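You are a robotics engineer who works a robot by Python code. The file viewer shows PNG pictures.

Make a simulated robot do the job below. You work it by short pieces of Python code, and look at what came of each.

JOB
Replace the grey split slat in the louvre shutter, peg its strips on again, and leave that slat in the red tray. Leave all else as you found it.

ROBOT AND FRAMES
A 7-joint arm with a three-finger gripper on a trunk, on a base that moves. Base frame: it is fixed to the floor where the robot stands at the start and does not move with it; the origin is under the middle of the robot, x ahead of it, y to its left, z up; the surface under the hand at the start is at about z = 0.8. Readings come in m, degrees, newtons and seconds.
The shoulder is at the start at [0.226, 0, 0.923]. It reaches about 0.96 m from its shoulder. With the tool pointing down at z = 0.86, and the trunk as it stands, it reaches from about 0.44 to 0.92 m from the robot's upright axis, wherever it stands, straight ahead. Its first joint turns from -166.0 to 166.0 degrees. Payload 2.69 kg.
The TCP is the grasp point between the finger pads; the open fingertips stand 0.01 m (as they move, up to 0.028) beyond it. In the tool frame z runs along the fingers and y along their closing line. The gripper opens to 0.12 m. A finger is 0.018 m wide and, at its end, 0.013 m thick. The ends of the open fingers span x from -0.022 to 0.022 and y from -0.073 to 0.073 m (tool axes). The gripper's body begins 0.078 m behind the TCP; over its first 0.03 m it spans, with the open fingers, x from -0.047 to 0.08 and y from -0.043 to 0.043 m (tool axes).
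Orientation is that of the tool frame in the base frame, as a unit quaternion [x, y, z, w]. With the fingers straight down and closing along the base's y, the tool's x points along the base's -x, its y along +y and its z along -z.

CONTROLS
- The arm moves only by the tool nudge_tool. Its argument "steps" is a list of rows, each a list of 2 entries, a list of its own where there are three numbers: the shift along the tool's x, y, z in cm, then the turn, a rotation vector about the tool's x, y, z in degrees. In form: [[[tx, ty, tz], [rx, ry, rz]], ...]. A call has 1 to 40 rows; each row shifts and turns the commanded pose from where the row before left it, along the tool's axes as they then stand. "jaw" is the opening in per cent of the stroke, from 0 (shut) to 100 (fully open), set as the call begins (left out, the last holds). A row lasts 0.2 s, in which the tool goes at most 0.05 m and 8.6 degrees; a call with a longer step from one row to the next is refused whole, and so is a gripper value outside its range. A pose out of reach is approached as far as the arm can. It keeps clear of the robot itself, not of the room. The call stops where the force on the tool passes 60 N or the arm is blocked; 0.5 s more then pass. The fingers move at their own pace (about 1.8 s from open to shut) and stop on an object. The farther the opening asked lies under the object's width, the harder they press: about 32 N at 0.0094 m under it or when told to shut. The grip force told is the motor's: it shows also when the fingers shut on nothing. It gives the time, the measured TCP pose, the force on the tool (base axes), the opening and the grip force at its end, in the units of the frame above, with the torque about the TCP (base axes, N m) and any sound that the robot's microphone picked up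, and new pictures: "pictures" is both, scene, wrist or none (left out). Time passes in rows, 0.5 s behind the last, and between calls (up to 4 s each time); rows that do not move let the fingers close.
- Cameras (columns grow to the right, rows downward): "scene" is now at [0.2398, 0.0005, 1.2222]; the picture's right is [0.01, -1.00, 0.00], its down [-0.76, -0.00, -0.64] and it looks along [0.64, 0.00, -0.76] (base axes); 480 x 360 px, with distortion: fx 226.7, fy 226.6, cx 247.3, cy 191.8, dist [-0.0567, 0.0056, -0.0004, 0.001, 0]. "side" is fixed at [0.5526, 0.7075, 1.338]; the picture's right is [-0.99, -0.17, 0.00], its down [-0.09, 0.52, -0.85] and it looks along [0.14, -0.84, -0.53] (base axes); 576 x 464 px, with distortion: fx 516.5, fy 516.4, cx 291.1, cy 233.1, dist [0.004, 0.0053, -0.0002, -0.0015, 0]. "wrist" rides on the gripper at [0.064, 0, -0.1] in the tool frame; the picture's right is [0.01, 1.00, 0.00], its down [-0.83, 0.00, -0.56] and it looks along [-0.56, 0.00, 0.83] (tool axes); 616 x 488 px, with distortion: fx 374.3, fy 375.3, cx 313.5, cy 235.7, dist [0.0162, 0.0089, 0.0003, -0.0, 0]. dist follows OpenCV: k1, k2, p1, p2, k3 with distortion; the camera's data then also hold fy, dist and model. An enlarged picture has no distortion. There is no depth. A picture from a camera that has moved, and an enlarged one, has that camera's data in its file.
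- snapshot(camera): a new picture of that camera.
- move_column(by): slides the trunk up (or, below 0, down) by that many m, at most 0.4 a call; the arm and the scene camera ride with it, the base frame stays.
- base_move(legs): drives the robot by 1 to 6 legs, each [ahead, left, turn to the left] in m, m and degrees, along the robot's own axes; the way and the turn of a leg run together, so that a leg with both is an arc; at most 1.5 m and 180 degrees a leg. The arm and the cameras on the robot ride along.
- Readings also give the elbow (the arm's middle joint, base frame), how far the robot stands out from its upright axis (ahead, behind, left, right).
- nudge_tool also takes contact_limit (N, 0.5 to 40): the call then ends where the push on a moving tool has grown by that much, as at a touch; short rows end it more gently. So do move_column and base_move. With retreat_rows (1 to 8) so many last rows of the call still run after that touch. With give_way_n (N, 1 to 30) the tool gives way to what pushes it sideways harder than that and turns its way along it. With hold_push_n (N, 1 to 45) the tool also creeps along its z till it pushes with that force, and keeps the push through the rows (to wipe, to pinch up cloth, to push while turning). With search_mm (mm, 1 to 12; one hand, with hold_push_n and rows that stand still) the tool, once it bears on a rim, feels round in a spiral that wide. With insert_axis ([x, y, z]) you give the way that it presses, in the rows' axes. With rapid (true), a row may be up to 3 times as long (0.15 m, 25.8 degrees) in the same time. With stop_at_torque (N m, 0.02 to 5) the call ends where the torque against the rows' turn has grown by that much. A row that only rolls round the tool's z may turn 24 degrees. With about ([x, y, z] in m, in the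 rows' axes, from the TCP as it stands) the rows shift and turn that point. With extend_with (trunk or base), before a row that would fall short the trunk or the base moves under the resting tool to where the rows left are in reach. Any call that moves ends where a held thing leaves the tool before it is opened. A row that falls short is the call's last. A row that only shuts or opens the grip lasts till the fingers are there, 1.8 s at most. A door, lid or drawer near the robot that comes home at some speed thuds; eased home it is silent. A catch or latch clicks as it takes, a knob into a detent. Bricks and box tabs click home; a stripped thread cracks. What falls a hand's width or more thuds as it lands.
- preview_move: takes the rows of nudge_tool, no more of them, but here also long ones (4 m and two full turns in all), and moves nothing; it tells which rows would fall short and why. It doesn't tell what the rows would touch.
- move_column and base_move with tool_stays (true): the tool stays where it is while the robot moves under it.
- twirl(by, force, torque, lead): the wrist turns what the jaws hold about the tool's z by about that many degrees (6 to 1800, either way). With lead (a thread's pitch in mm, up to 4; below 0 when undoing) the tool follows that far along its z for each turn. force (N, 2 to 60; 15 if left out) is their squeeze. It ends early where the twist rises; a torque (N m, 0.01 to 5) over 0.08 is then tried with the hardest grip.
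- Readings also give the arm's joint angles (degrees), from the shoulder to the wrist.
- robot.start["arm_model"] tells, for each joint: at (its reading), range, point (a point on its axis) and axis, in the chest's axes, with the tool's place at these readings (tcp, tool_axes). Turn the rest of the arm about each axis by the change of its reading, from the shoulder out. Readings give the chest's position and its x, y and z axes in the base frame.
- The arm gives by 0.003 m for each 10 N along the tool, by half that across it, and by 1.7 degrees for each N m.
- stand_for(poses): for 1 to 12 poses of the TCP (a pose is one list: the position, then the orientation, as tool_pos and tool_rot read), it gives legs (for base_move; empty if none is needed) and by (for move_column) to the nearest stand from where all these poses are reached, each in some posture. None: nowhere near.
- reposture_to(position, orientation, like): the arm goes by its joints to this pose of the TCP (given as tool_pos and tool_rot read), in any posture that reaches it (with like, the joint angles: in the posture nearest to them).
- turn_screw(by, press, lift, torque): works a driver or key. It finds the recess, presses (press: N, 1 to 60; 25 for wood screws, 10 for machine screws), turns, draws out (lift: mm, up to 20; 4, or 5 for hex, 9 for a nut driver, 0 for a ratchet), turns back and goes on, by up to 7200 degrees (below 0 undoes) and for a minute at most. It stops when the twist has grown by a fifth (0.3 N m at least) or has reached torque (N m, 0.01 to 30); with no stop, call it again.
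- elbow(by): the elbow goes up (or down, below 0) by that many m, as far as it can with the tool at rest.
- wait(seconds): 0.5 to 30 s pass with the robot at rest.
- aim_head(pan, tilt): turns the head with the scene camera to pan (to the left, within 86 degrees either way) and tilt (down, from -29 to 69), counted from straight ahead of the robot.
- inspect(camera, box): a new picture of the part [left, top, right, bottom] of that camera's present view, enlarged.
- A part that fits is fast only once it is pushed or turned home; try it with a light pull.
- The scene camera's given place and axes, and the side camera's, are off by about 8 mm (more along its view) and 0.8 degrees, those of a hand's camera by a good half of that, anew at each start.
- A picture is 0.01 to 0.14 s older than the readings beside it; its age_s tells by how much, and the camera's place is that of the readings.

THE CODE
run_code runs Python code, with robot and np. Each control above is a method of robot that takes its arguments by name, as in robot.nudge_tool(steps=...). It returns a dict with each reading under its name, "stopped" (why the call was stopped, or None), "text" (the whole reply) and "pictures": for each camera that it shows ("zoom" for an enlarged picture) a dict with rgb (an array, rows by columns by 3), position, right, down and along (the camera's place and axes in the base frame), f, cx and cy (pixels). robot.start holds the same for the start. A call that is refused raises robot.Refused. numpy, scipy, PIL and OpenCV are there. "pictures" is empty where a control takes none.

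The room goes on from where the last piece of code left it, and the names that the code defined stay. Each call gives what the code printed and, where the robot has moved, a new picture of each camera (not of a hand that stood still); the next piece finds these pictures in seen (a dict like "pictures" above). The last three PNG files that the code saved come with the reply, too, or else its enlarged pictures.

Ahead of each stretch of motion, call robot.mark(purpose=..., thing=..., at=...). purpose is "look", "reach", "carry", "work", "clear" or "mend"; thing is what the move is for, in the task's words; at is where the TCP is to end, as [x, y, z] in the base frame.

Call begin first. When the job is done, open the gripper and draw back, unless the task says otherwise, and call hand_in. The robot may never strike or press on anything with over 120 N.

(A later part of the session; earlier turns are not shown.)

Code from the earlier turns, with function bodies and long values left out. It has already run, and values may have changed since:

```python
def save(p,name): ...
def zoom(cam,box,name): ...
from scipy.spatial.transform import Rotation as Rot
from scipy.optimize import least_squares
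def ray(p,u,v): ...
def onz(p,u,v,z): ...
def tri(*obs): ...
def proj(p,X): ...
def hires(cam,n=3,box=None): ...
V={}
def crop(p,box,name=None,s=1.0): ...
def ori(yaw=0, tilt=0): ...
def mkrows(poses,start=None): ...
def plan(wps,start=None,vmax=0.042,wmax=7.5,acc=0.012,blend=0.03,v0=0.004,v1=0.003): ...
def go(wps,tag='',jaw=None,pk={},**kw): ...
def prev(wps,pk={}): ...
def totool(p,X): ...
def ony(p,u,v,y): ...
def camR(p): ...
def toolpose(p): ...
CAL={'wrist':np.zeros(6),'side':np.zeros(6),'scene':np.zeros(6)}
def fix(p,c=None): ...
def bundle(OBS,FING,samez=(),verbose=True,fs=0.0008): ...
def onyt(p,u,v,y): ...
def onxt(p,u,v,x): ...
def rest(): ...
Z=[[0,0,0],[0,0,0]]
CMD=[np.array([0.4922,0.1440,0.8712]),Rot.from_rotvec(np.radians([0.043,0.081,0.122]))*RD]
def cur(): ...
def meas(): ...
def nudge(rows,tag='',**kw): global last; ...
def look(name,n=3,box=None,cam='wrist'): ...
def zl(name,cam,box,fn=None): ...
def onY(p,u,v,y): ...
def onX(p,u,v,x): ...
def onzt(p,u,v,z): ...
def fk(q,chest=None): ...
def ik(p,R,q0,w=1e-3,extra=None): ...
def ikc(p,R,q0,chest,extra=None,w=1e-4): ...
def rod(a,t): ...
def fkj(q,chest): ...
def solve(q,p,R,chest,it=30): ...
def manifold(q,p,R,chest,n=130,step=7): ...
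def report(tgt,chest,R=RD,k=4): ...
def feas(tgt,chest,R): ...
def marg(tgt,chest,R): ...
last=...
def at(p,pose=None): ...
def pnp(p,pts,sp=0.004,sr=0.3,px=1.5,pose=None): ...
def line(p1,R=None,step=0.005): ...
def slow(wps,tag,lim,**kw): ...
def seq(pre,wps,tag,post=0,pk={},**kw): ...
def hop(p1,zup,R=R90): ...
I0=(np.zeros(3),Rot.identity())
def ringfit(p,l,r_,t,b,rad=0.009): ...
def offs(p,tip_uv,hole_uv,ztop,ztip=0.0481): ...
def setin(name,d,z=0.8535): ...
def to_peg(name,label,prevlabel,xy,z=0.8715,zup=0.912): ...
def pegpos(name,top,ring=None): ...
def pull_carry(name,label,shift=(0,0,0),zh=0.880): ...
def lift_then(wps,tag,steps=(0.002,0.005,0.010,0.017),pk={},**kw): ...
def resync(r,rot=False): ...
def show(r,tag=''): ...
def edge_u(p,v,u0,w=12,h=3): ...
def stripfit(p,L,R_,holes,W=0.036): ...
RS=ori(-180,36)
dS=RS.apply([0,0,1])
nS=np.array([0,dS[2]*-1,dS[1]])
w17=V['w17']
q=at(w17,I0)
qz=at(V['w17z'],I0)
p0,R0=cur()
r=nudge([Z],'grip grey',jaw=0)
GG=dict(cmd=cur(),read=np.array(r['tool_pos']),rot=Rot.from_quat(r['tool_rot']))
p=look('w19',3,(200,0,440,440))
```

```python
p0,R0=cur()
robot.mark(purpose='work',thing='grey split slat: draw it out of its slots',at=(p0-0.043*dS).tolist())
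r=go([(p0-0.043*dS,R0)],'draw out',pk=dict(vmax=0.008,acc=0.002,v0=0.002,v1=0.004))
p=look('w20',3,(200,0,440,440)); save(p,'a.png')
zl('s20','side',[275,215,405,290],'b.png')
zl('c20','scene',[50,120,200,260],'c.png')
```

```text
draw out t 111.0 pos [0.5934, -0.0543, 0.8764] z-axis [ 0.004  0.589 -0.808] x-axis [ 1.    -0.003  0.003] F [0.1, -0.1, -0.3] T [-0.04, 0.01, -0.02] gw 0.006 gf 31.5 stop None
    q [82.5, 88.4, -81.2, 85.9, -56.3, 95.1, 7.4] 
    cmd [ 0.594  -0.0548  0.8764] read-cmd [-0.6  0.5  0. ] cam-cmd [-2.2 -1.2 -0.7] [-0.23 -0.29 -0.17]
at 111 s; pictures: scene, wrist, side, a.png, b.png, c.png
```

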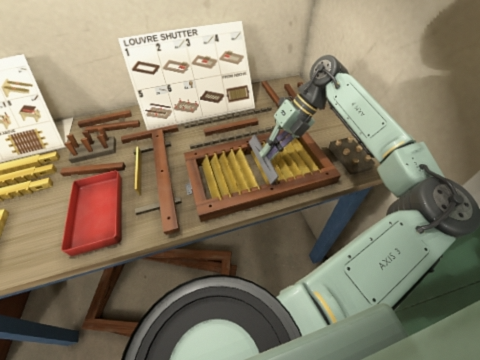

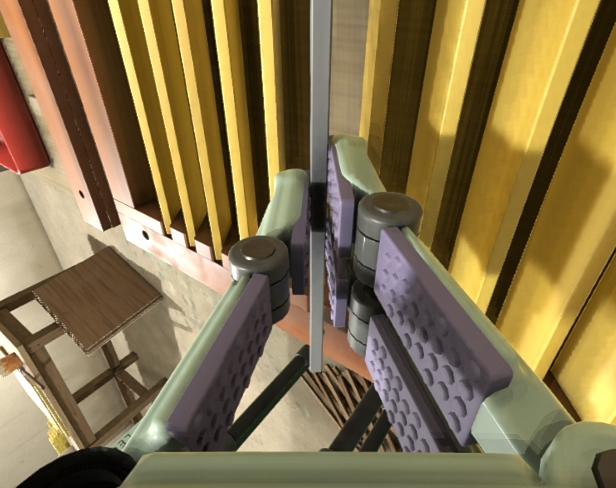

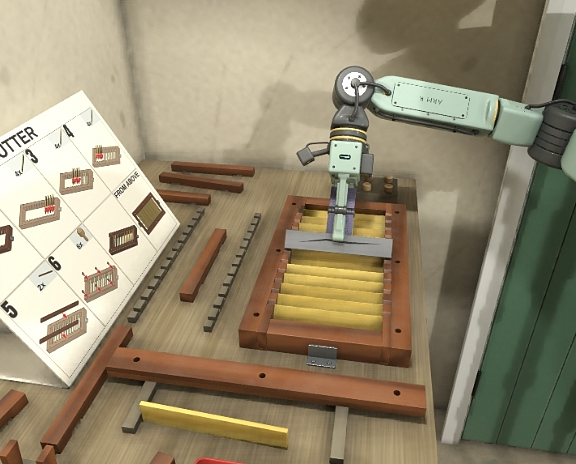

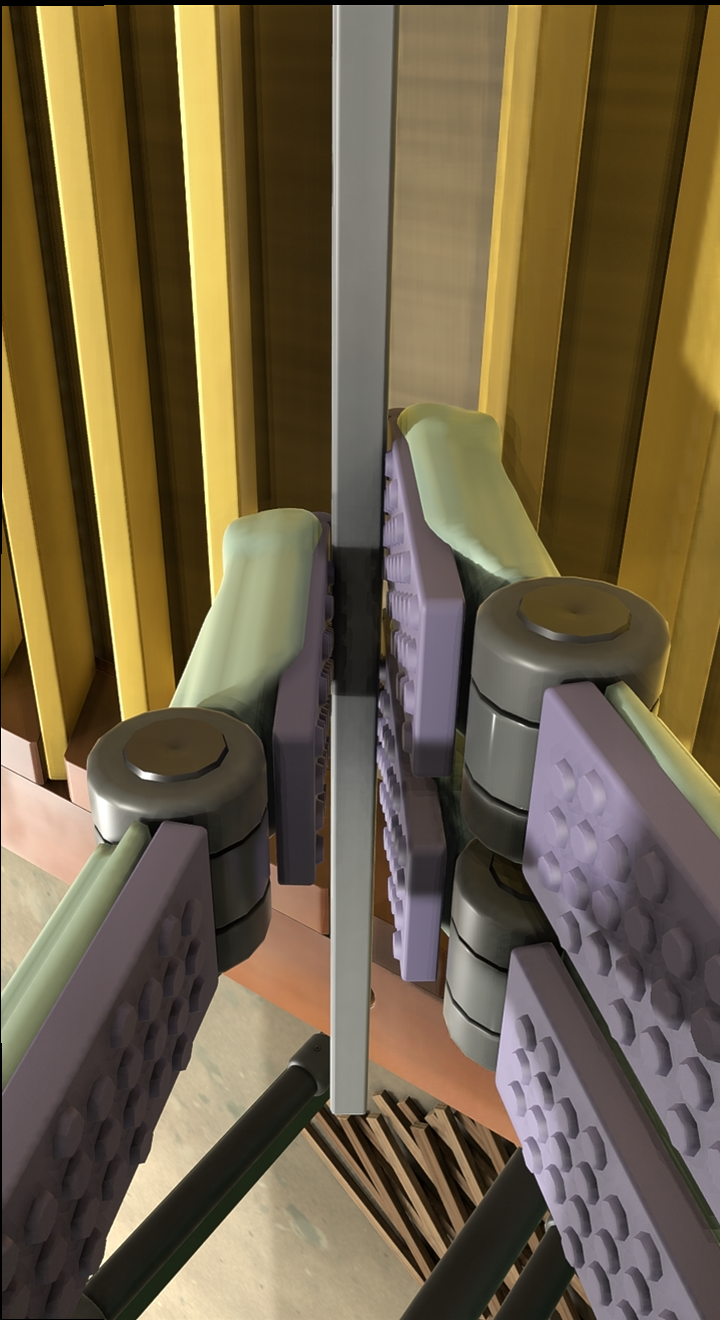

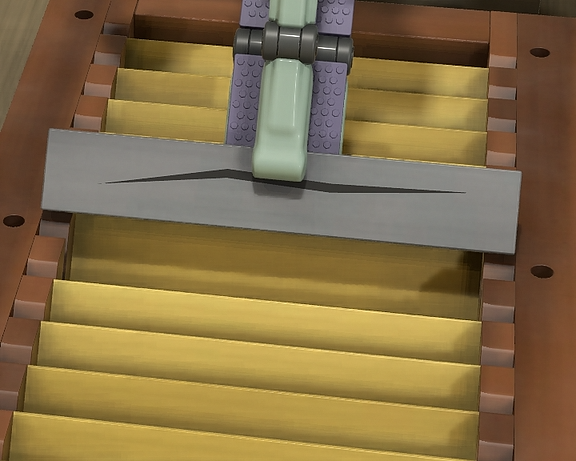

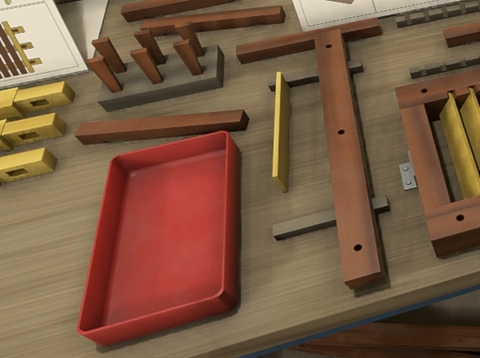

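```python
c20=V['c20']
pts=[((0.5506,0.3411,0.8096),(274,236)),((0.5666,0.3416,0.8096),(272,227)),((0.5511,0.2175,0.8096),(389,205)),((0.5665,0.2182,0.8096),(385,197)),((0.617,0.330,0.8303),(275,177)),((0.798,0.321,0.8303),(278,72)),((0.4923,0.1442,0.8335),(459,217)),((0.6954,0.1448,0.8335),(424,89)),((0.662,0.251,0.826),(341,131)),((0.4915,0.251,0.826),(358,247))]
def res(x):
    q=fix(c20,x);return np.r_[np.concatenate([proj(q,np.array(a))[0]-b for a,b in pts]),x[:3]/0.01,x[3:]/0.015]
s=least_squares(res,np.zeros(6),x_scale=1e-3);print(s.x,np.round(s.fun,1));CAL['scene']=s.x
q=fix(c20)
for z in (0.825,0.83,0.835): print(z,[onz(q,*uv,z)[:2] for uv in [(78,338),(225,296),(229,129),(112,157)]])
print('base',onz(q,103,347,0.798),onz(q,238,307,0.798))
q1=fix(V['c1']);save(V['c1'],'a.png')
save(crop(V['w13'],(0,0,900,1380)),'b.png')
```

```text
[ 0.0077  0.0066 -0.0003 -0.0147 -0.0149  0.0159] [-0.7  0.3  0.4 -2.3 -1.5 -0.  -0.1 -2.4 -0.8 -0.8 -0.4 -0.   0.7 -0.5 -0.4  0.7  1.7  2.3  1.1  2.8  0.8  0.7 -0.  -1.  -1.   1.1]
0.825 [array([0.4828, 0.5126]), array([0.4828, 0.382 ]), array([0.7172, 0.3828]), array([0.7165, 0.5141])]
0.83 [array([0.4795, 0.5089]), array([0.4795, 0.3796]), array([0.7115, 0.3804]), array([0.7107, 0.5104])]
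0.835 [array([0.4761, 0.5051]), array([0.4761, 0.3772]), array([0.7057, 0.378 ]), array([0.705 , 0.5066])]
base [0.4827 0.5078 0.798 ] [0.4837 0.3821 0.798 ]
at 111 s; pictures: a.png, b.png
```

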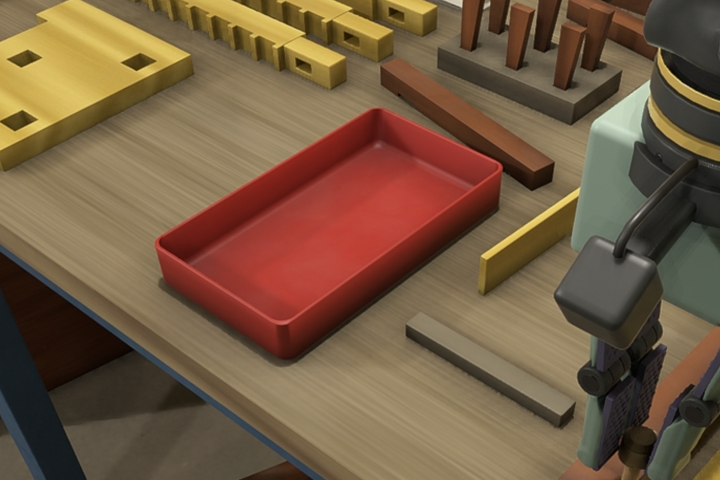

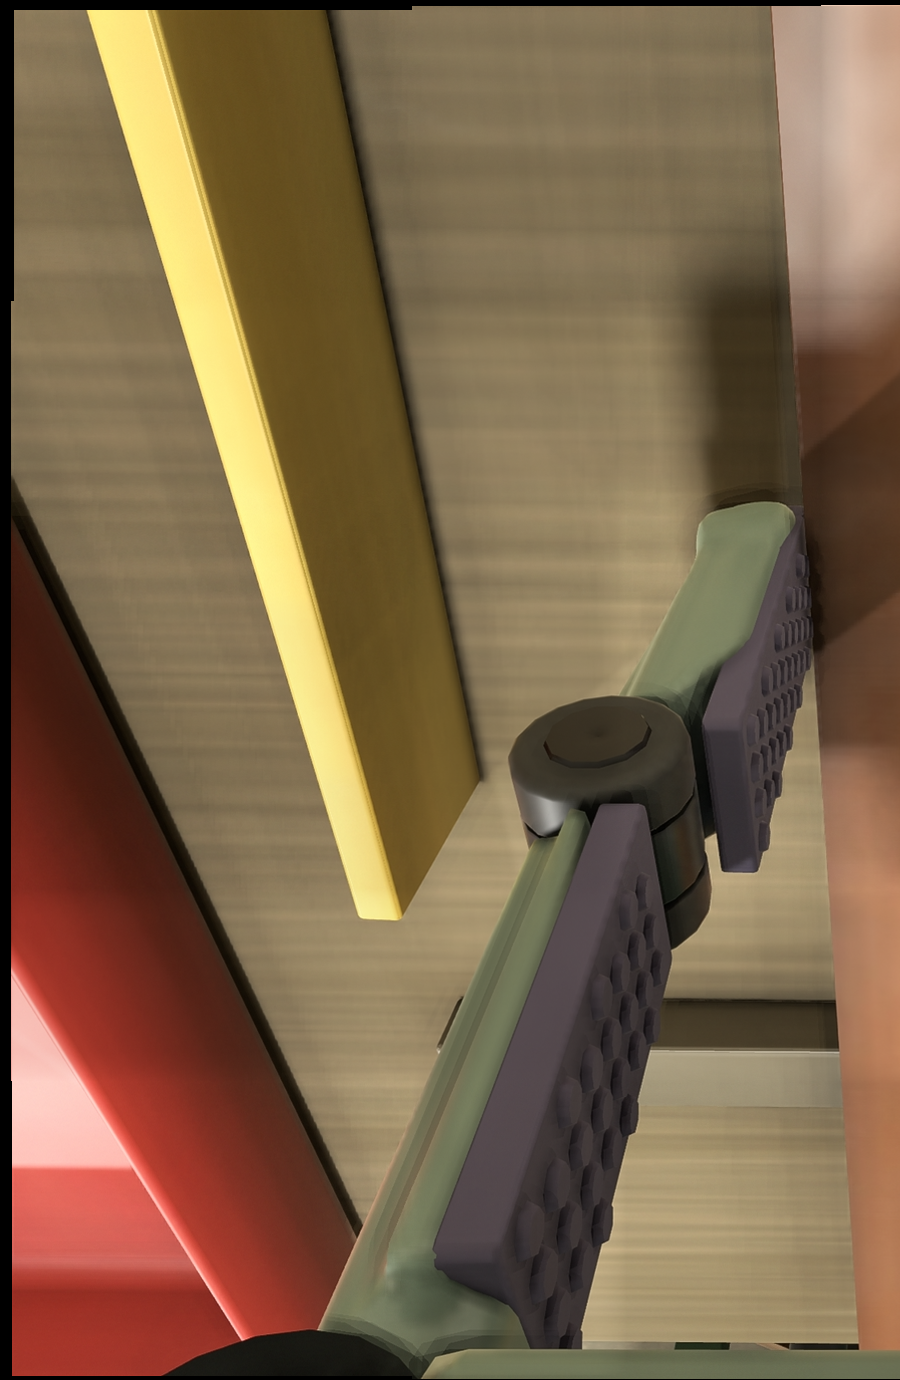

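```python
GG['out']=cur();GG['outread']=np.array(last['tool_pos'])
RT=ori(-180,42);p0,R0=cur()
wps=[(p0-0.03*dS+[0,0.012,0.012],R0,0.03),([0.596,0.425,0.915],RT,0.04),([0.596,0.43,0.847],RT)]
print(robot.preview_move(steps=mkrows(plan(wps)))['text'])
robot.mark(purpose='carry',thing='grey split slat to the red tray',at=[0.596,0.43,0.838])
r=go(wps,'to tray',pk=dict(acc=0.009,v0=0.005))
print(last['elbow'])
```

```text
every row is in reach
to tray t 115.1 pos [0.5961, 0.4303, 0.847] z-axis [-0.001  0.668 -0.744] x-axis [1.    0.004 0.001] F [-0.6, 0.2, -0.4] T [-0.03, -0.03, 0.0] gw 0.006 gf 30.9 stop None
    q [44.6, 93.0, -91.6, 113.9, -69.4, 48.8, 61.5] 
    cmd [0.596 0.43  0.847] read-cmd [0.1 0.3 0. ] cam-cmd [-1.9 -2.5 -1.5] [-0.06 -0.13  0.09]
[0.4349, -0.0504, 1.0368]
at 115 s; pictures: scene, wrist, side
```

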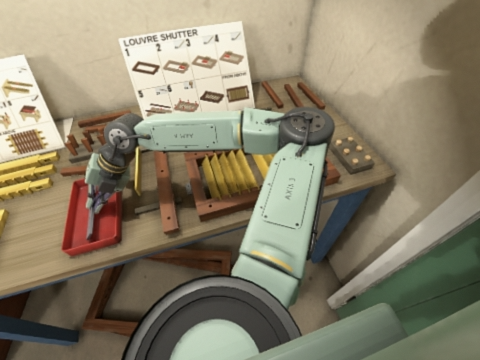

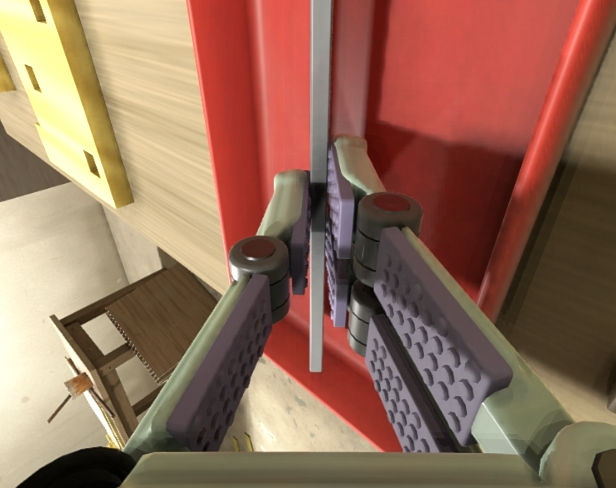

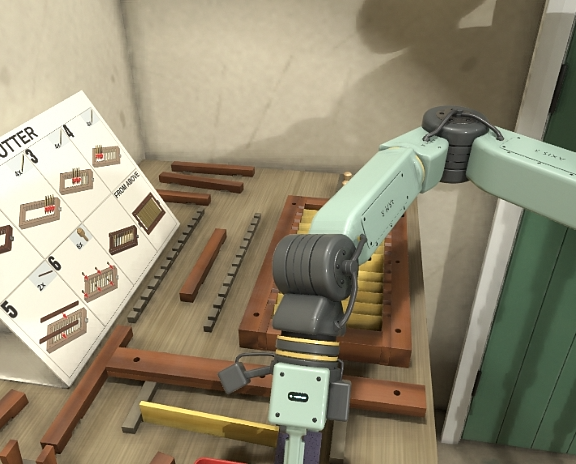

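```python
p0,R0=cur()
r=nudge(mkrows(line(p0+[0,0,-0.0115],step=0.002)),'set down',contact_limit=2.5)
if r['stopped']: resync(r)
q=at(V['w13'])
a=(onz(q,358,917,0.8303)+onz(q,402,919,0.8303))/2;b=(onz(q,88,10,0.8303)+onz(q,152,10,0.8303))/2
print(a,b,np.degrees(np.arctan2(*(b-a)[1::-1])),onz(q,482,780,0.798),onz(q,402,919,0.8303))
s16=zl('c21','scene',[50,150,150,260],'a.png')
```

```text
set down t 116.8 pos [0.5966, 0.4287, 0.8398] z-axis [ 0.001  0.668 -0.744] x-axis [1.    0.001 0.003] F [0.0, -0.1, -0.1] T [0.03, 0.03, 0.0] gw 0.006 gf 31.0 stop stopped in row 6: the force on the tool changed by as much as was asked; the commanded pose now lies on the row's line, as far along as the tool got
    q [44.7, 92.5, -92.6, 114.0, -70.1, 48.2, 61.2] ["stopped in row 6: the force on the tool changed by as much as was asked; the commanded pose now lies on the row's line, as far along as the tool got"]
    cmd [0.596  0.43   0.8355] read-cmd [ 0.6 -1.3  4.3] cam-cmd [-2.6 -2.8  3. ] [-0.07 -0.   -0.06]
    resynced cmd [0.5963 0.4295 0.8382]
[0.6208 0.3275 0.8303] [0.7224 0.3218 0.8303] -3.2362531171963966 [0.619  0.3252 0.798 ] [0.6206 0.3247 0.8303]
at 117 s; pictures: scene, wrist, side, a.png
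```

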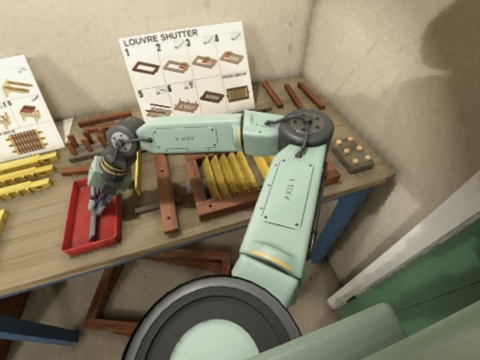

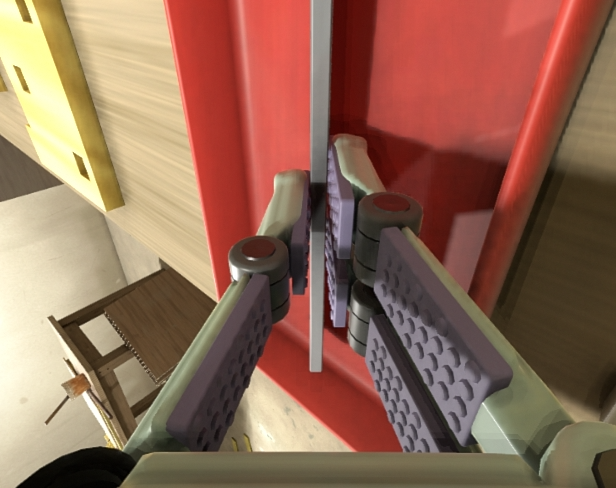

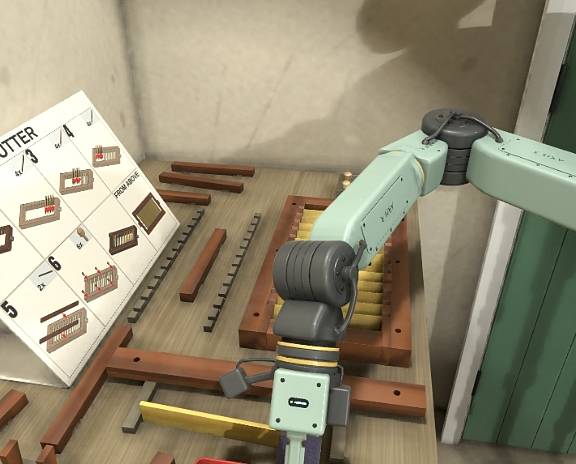

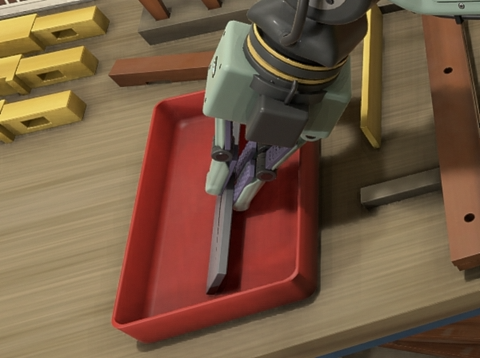

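```python
CMD[0]=np.array([0.596,0.43,0.8385])
p0,R0=cur();dT=R0.apply([0,0,1])
robot.mark(purpose='clear',thing='grey split slat, left in the red tray',at=(p0-0.04*dT).tolist())
nudge([Z],'open',jaw=15)
RN=ori(-183)
robot.mark(purpose='reach',thing='spare yellow slat',at=[0.709,0.3245,0.8463])
go([(p0-0.03*dT+[0,0,0.004],R0,0.015),(p0+[0.02,-0.04,0.075],ori(-181,30),0.03),([0.709,0.3245,0.91],RN,0.03),([0.709,0.3245,0.868],RN)],'to spare',pk=dict(acc=0.006,v0=0.004,vmax=0.035))
p=look('w21',3,(200,0,440,440)); save(p,'a.png')
zl('s21','side',[120,340,320,464],'b.png')
```

```text
open t 117.6 pos [0.5967, 0.4292, 0.8398] z-axis [ 0.001  0.668 -0.744] x-axis [1.    0.001 0.003] F [-0.2, -1.5, -0.3] T [0.0, 0.01, 0.0] gw 0.0181 gf 0.1 stop None
    q [44.6, 92.5, -92.6, 113.9, -70.1, 48.2, 61.3] ['mean force: [-0.2, 0.28, 0.09]']
    cmd [0.596  0.43   0.8385] read-cmd [ 0.7 -0.8  1.3] cam-cmd [-2.5 -2.3  0. ] [-0.09 -0.01 -0.06]
to spare t 120.8 pos [0.7087, 0.325, 0.8722] z-axis [ 0.004 -0.004 -1.   ] x-axis [ 0.999 -0.05   0.004] F [0.3, -0.2, -0.3] T [-0.01, -0.01, 0.01] gw 0.0181 gf 0.0 stop None
    q [27.4, 108.1, -97.6, 84.9, -71.4, 84.5, 58.1] 
    cmd [0.709  0.3245 0.868 ] read-cmd [-0.3  0.5  4.2] cam-cmd [-3.7 -2.5  2.2] [-0.32 -0.1   0.03]
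at 121 s; pictures: scene, wrist, side, a.png, b.png
```

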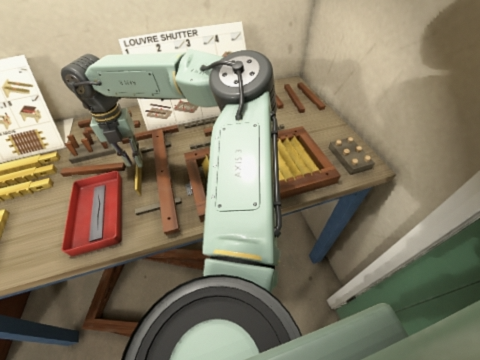

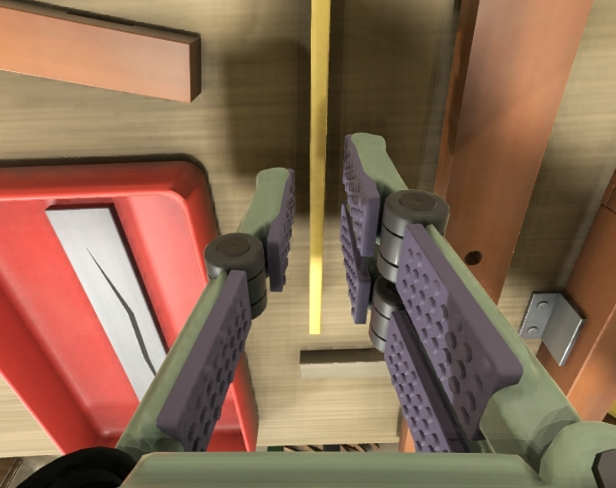

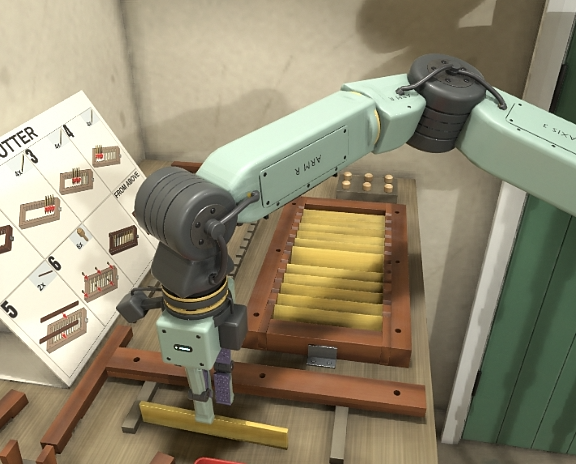

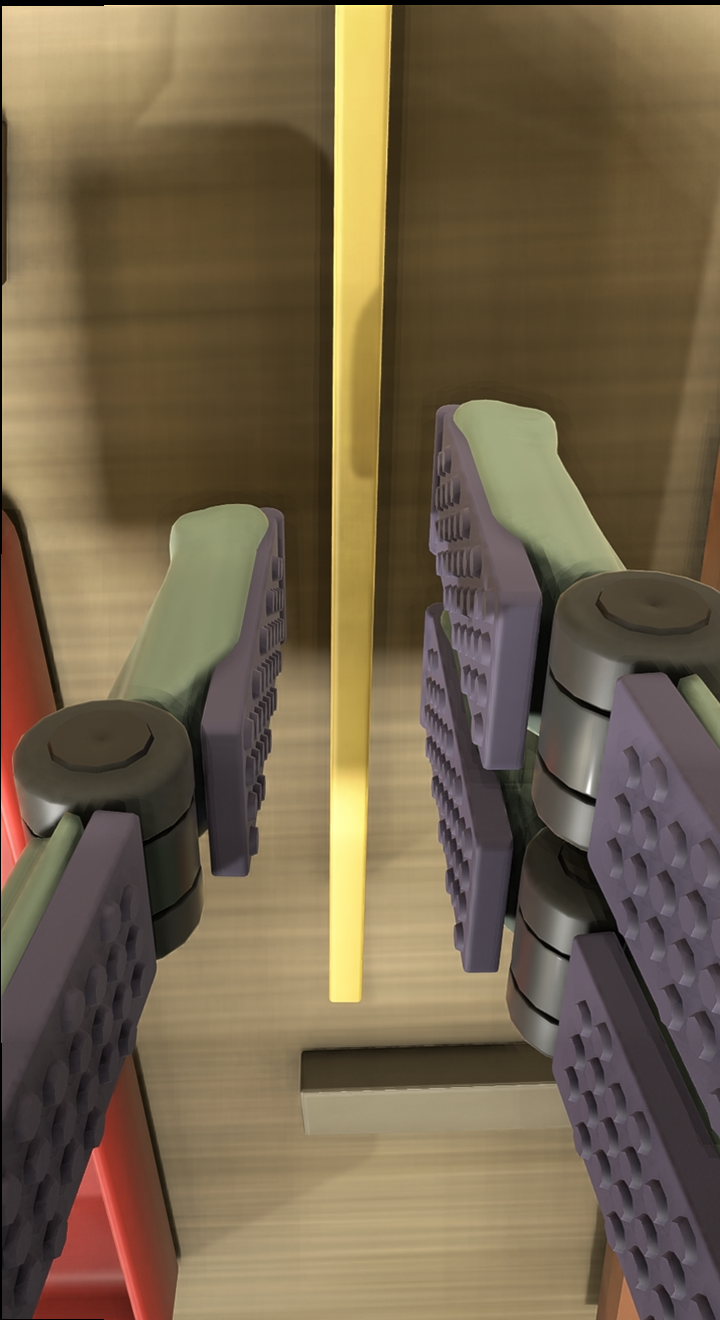

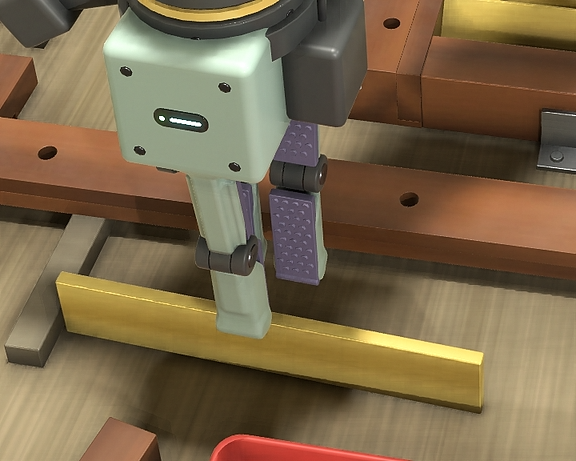

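```python
q=at(V['w21'],I0);q19=at(V['w19'],I0)
for z in (0.015,0.016,0.017): print('grey in hand',z,onz(q19,347,1114,z))
for z in (0.039,0.040,0.041):
    print(z,'end',onz(q,345,1001,z),'top',onz(q,363,15,z),'w',onz(q,edge_u(V['w21'],15,391,6),15,z)[1]-onz(q,edge_u(V['w21'],15,335,6),15,z)[1])
print('grey w',onz(q19,edge_u(V['w19'],15,393,5),15,0.016)[1]-onz(q19,edge_u(V['w19'],15,333,5),15,0.016)[1])
s=fix(V['s21']);print(onY(s,483,353,0.3275),onY(s,56,279,0.3238),'finger',onY(s,243,334,0.3245+0.022))
s=fix(V['s20']);
def onplane(p,u,v,c,n):
    o,d=ray(p,u,v);return o+d*((c-o)@n)/(d@n)
c=GG['out'][0]+nS*0.0028
P=[onplane(s,*uv,c,nS) for uv in [(49,129),(521,171),(42,208),(517,254)]];print(P,np.linalg.norm(P[0]-P[1]),np.linalg.norm(P[0]-P[2]))
print(onplane(s,278,178,c+nS*0.011,nS))
```

```text
grey in hand 0.015 [-0.0898 -0.0001  0.015 ]
grey in hand 0.016 [-0.0911 -0.0001  0.016 ]
grey in hand 0.017 [-0.0925 -0.      0.017 ]
0.039 end [-0.0903 -0.0002  0.039 ] top [ 0.0598 -0.0004  0.039 ] w 0.005894763814703451
0.04 end [-0.0914 -0.0001  0.04  ] top [ 0.0598 -0.0003  0.04  ] w 0.0059374984606112334
0.041 end [-0.0926 -0.0001  0.041 ] top [ 0.0598 -0.0003  0.041 ] w 0.0059802331065190156
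grey w 0.005836095216404535
[0.6172 0.3275 0.8299] [0.7979 0.3238 0.8322] finger [0.7088 0.3465 0.8458]
[array([ 0.6847, -0.042 ,  0.8635]), array([ 0.5033, -0.0424,  0.8641]), array([ 0.6843, -0.0239,  0.8386]), array([ 0.502 , -0.024 ,  0.8387])] 0.18141661108605184 0.030896567865527906
[ 0.5938 -0.0266  0.861 ]
at 121 s; pictures: none, as the robot has not moved
```

```python
p0,R0=cur()
r=go([(p0+[0,0.0003,-0.0205],R0)],'down',pk=dict(vmax=0.008,acc=0.004,v1=0.002))
r=nudge([Z],'grip spare',jaw=0)
p=look('w22',3,(200,0,440,440)); save(p,'a.png')
zl('s22','side',[130,385,300,464],'b.png')
```

```text
down t 122.0 pos [0.709, 0.3222, 0.8499] z-axis [ 0.004 -0.004 -1.   ] x-axis [ 0.999 -0.05   0.004] F [0.8, 0.0, 0.4] T [0.0, 0.0, 0.02] gw 0.0181 gf 0.0 stop None
    q [27.3, 106.7, -98.9, 85.7, -72.8, 82.8, 58.6] 
    cmd [0.709  0.3248 0.8475] read-cmd [ 0.  -2.6  2.4] cam-cmd [-2.6 -3.4  1.4] [-0.26 -0.16  0.04]
grip spare t 123.2 pos [0.7091, 0.3222, 0.8498] z-axis [ 0.004 -0.004 -1.   ] x-axis [ 0.999 -0.05   0.004] F [-0.4, -1.1, 0.4] T [0.0, -0.01, -0.01] gw 0.0059 gf 31.4 stop None
    q [27.3, 106.7, -98.9, 85.7, -72.8, 82.8, 58.6] ['mean force: [0.01, -0.16, -0.04]']
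    cmd [0.709  0.3248 0.8475] read-cmd [ 0.1 -2.6  2.3] cam-cmd [-2.6 -3.3  1.2] [-0.26 -0.16  0.04]
at 123 s; pictures: scene, wrist, side, a.png, b.png
```

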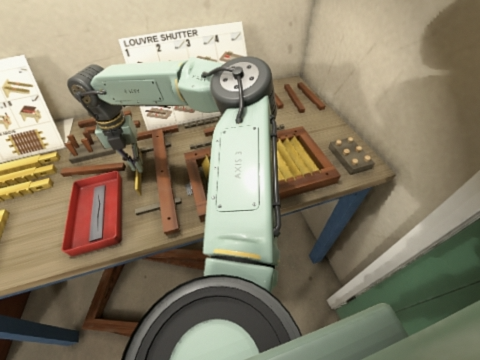

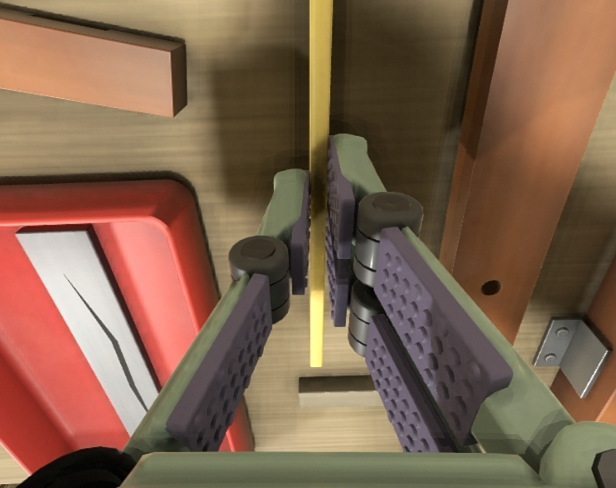

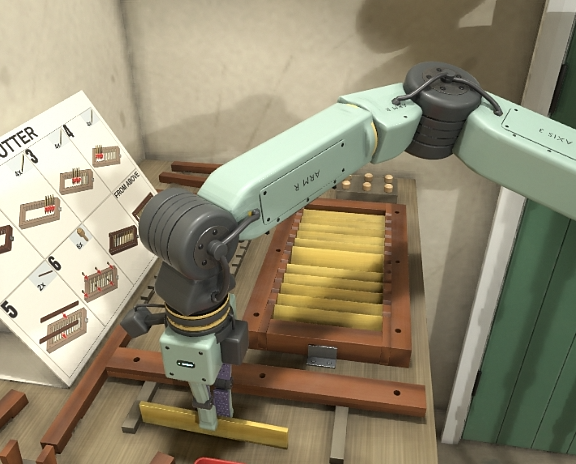

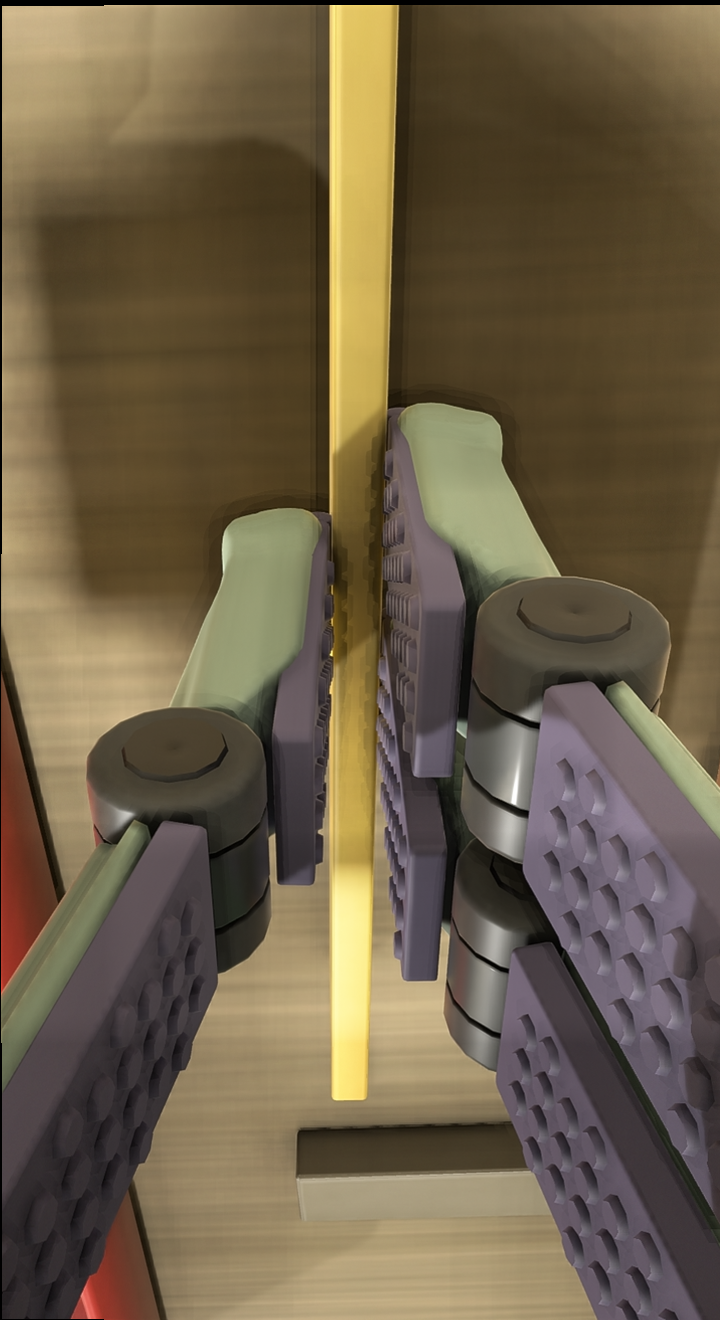

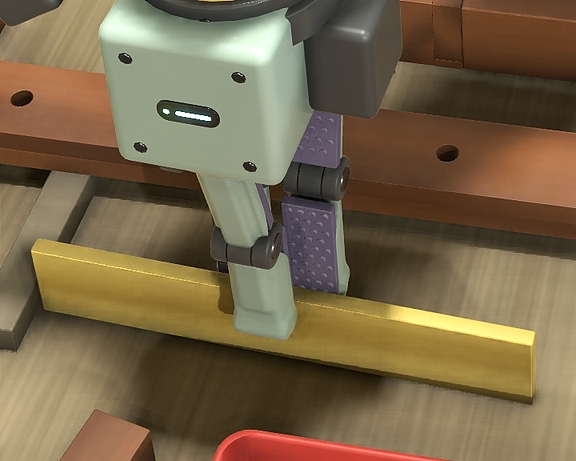

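```python
p0,R0=cur();pre=GG['out'][0]-0.002*dS
robot.mark(purpose='carry',thing='new slat into the empty slots',at=(GG['cmd'][0]-0.0025*dS).tolist())
wps=[([p0[0],p0[1],0.915],R0,0.025),(pre-0.045*dS,RS,0.04),(pre,RS)]
print(robot.preview_move(steps=mkrows(plan(wps)))['text'])
lift_then(wps,'to slot',pk=dict(vmax=0.038))
print(last['elbow'])
p=look('w23',3,(200,0,440,440)); save(p,'a.png')
zl('s23','side',[275,215,405,290],'b.png')
```

```text
every row is in reach
to slot t 128.0 pos [0.5953, -0.0566, 0.8797] z-axis [-0.001  0.588 -0.809] x-axis [1.    0.004 0.001] F [0.2, 0.2, 0.4] T [-0.02, 0.01, 0.01] gw 0.0059 gf 31.1 stop None
    q [82.3, 89.0, -82.0, 85.3, -55.6, 94.9, 6.5] 
    cmd [ 0.594 -0.056  0.878] read-cmd [ 1.3 -0.6  1.7] cam-cmd [-1.4 -2.3 -0.9] [-0.08 -0.13  0.05]
[0.2362, -0.1777, 1.0205]
at 128 s; pictures: scene, wrist, side, a.png, b.png
```

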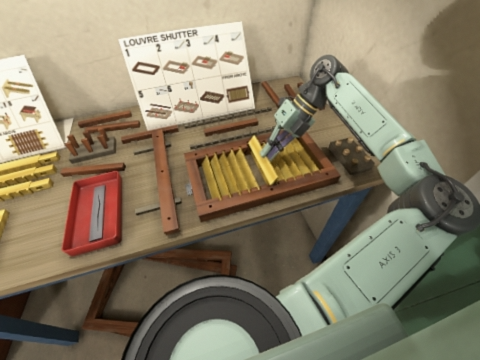

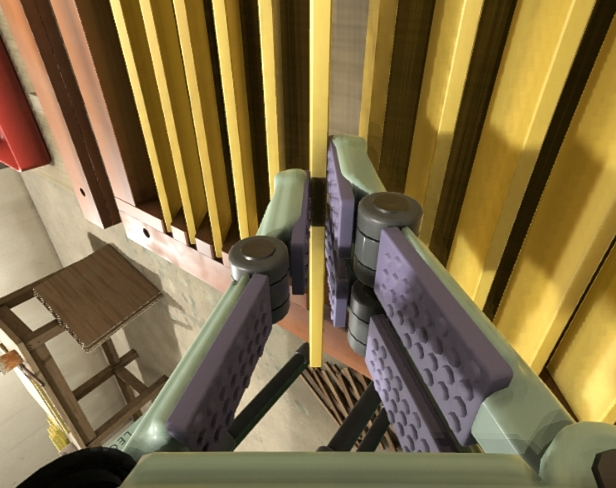

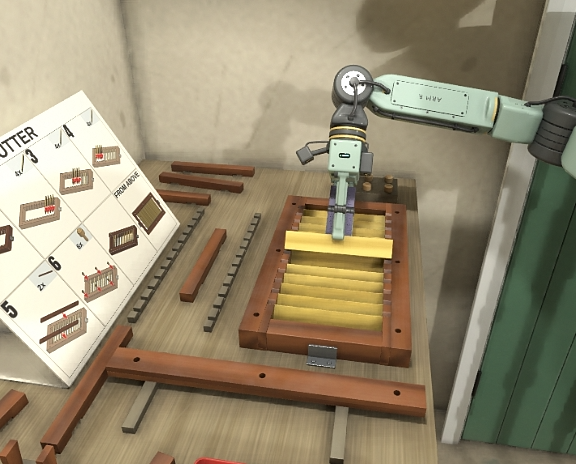

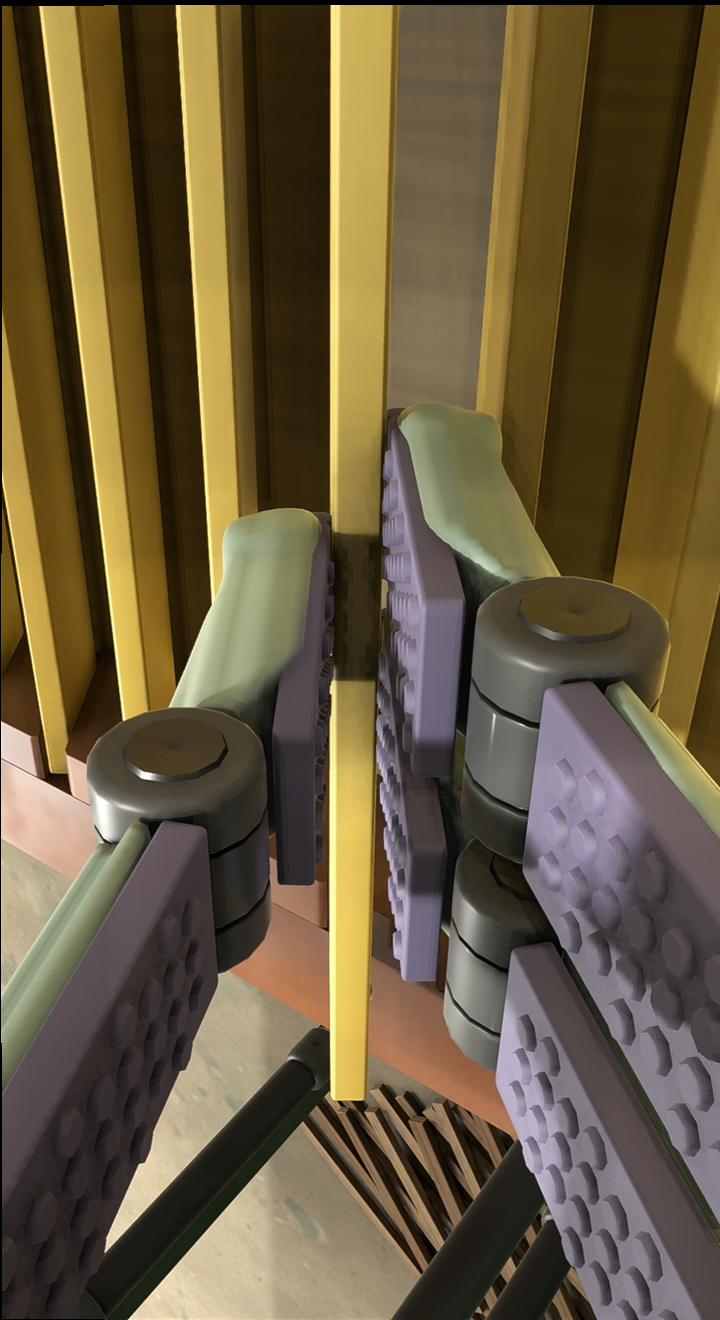

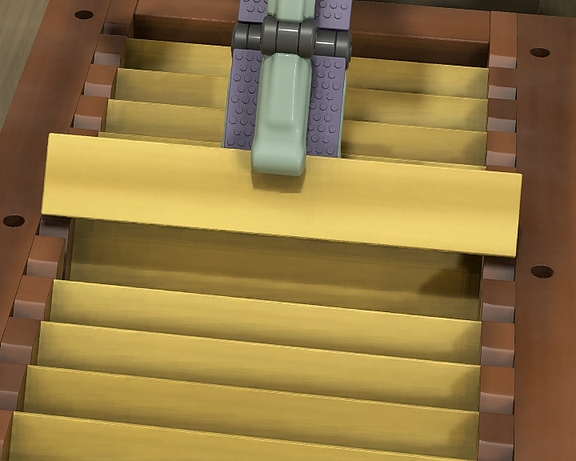

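```python
for nm_,dz in (('w20',0.0),('w23',0.0025)):
    p=V[nm_];q=at(p,I0);ztop=0.016+0.0415+dz   # slot line top edge in tool z
    o=[]
    for v,uL,uR in ((15,176,588),(300,191,562),(500,203,541)):
        if nm_=='w23': uR-=3;uL+=1
        a=onz(q,edge_u(p,v,uL,6),v,ztop+0.0158);b=onz(q,edge_u(p,v,uR,6),v,ztop-0.0158)
        o.append((round(a[0],4),round(a[1]*1000,2),round(b[1]*1000,2),round((a[1]+b[1])*500,2)))
    w=onz(q,edge_u(p,905,327,3,2),905,ztop)
    print(nm_,o,'wall',w)
    zs=0.016+(0.004 if nm_=='w23' else 0)
    print('   held',[np.round((onz(q,edge_u(p,v,a,5),v,zs)+onz(q,edge_u(p,v,b,5),v,zs))/2*1000,2) for v,a,b in ((15,331,396),(300,331,389),(1070,331,367))])
zl('w23z','wrist',[285,280,345,328],'a.png')
```

```text
w20 [(np.float64(0.0583), np.float64(-24.2), np.float64(24.32), np.float64(0.06)), (np.float64(0.0223), np.float64(-24.09), np.float64(24.66), np.float64(0.29)), (np.float64(-0.0094), np.float64(-23.99), np.float64(24.81), np.float64(0.41))] wall [-0.0846 -0.003   0.0575]
   held [array([60.64, -0.71, 16.  ]), array([36.6 , -0.59, 16.  ]), array([-80.21,  -0.02,  16.  ])]
w23 [(np.float64(0.0582), np.float64(-24.28), np.float64(24.49), np.float64(0.11)), (np.float64(0.0217), np.float64(-24.19), np.float64(24.73), np.float64(0.27)), (np.float64(-0.0105), np.float64(-24.14), np.float64(24.77), np.float64(0.31))] wall [-0.087  -0.0031  0.06  ]
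   held [array([60.49, -1.01, 20.  ]), array([35.62, -0.87, 20.  ]), array([-85.25,  -0.07,  20.  ])]
at 128 s; pictures: a.png
```

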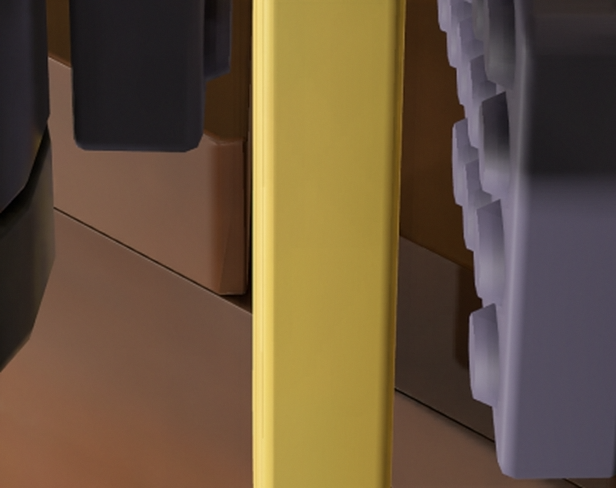

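```python
def resync_line(r,p0,d):
    """after a touch stop the commanded pose lies on the row's line, as far as the tool got"""
    d=d/np.linalg.norm(d);e=np.array(r['tool_pos'])-np.array([0.0003,-0.0008,0.0014])
    CMD[0]=p0+d*((e-p0)@d);print('    resynced cmd',CMD[0])
p0,R0=cur();p1=p0+R0.apply([-0.0002,0.0003,0.003])
poses=[(p1,R0)]+[(p1+dS*s,R0) for s in np.r_[np.arange(0.003,0.0331,0.003),0.035,0.037,0.039]]
r=nudge(mkrows(poses),'slide in',contact_limit=4)
if r['stopped']: resync_line(r,p1,dS)
p=look('w24',3,(200,0,440,440)); save(p,'a.png')
zl('s24','side',[275,230,405,290],'b.png')
```

```text
slide in t 131.5 pos [0.5947, -0.0324, 0.8457] z-axis [-0.001  0.588 -0.809] x-axis [1.    0.002 0.001] F [-0.7, 1.0, 1.1] T [0.07, 0.06, -0.08] gw 0.0059 gf 31.7 stop None
    q [82.7, 86.4, -84.4, 89.5, -57.9, 90.9, 8.3] 
    cmd [ 0.5938 -0.0316  0.8438] read-cmd [ 0.9 -0.8  1.9] cam-cmd [-2.3 -2.6 -0.1] [0.03 0.01 0.05]
at 132 s; pictures: scene, wrist, side, a.png, b.png
```

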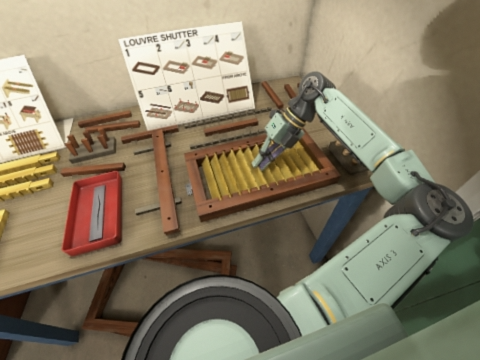

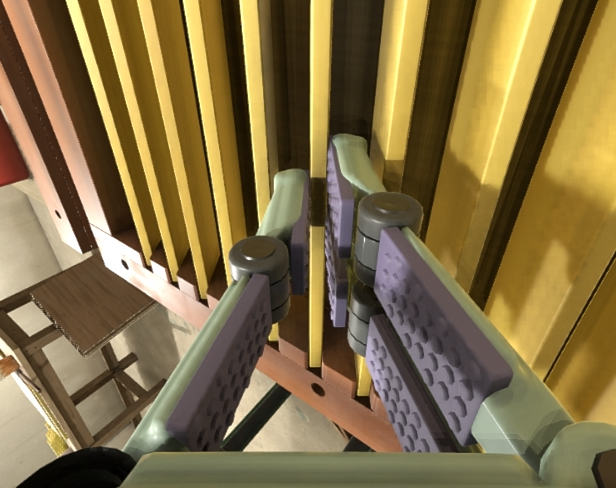

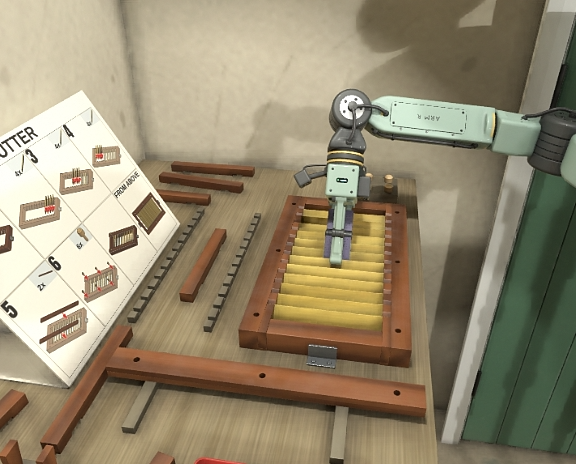

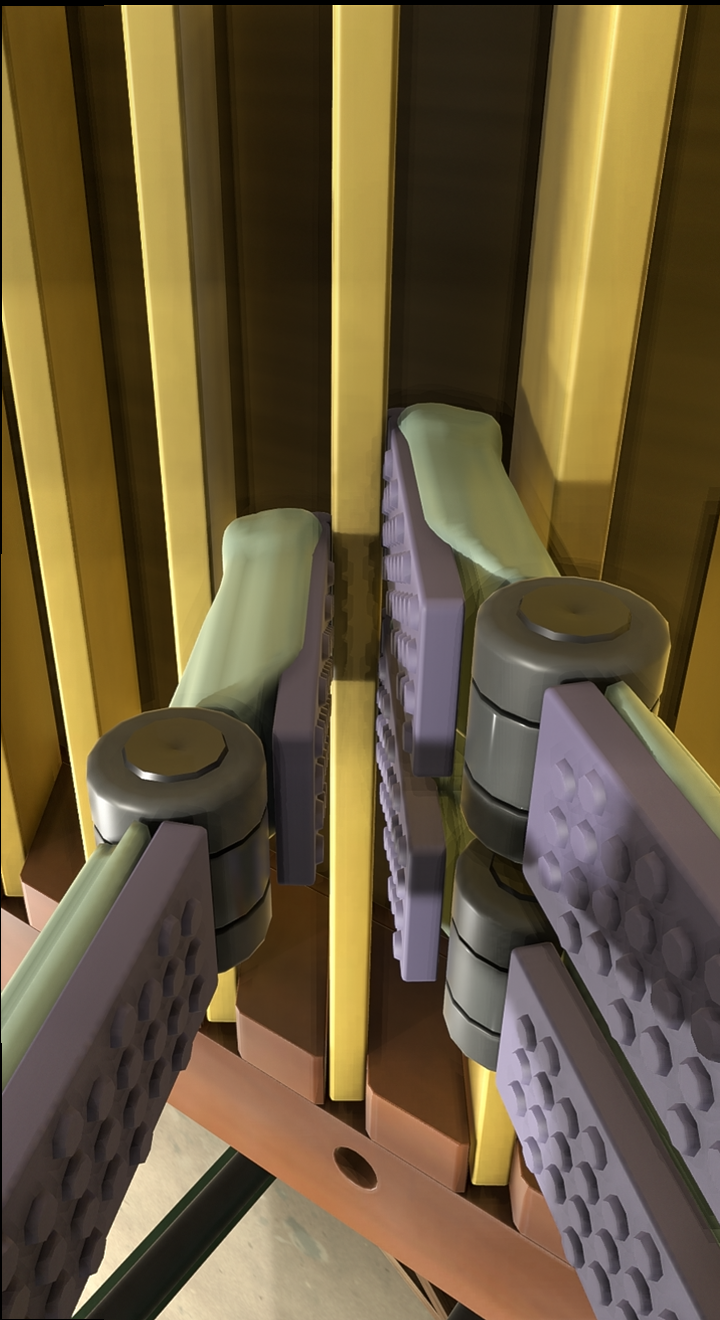

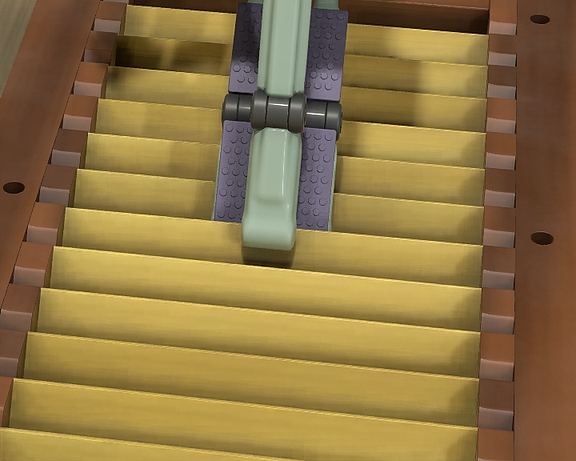

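```python
p0,R0=cur()
robot.mark(purpose='clear',thing='new slat, left in its slots',at=(p0-0.04*dS).tolist())
p1=p0+R0.apply([0,-0.0008,0])
rows=mkrows([(p1,R0),(p1,R0)]+plan([(p1-0.04*dS,R0)],start=(p1,R0),vmax=0.012,acc=0.003,v0=0.002,v1=0.006))
r=nudge(rows,'release',jaw=8)
p=look('w25',3,(60,0,560,400)); save(p,'a.png')
zl('s25','side',[275,230,405,290],'b.png')
```

```text
release t 133.5 pos [0.5946, -0.0551, 0.8793] z-axis [ 0.001  0.588 -0.809] x-axis [1.    0.001 0.003] F [0.4, 1.0, -0.4] T [0.0, 0.02, -0.02] gw 0.0102 gf 0.1 stop None
    q [82.4, 89.0, -81.9, 85.5, -55.5, 94.8, 6.8] 
    cmd [ 0.5938 -0.0544  0.8767] read-cmd [ 0.8 -0.7  2.6] cam-cmd [-2.2 -3.7  0.2] [-0.13 -0.08  0.06]
at 134 s; pictures: scene, wrist, side, a.png, b.png
```

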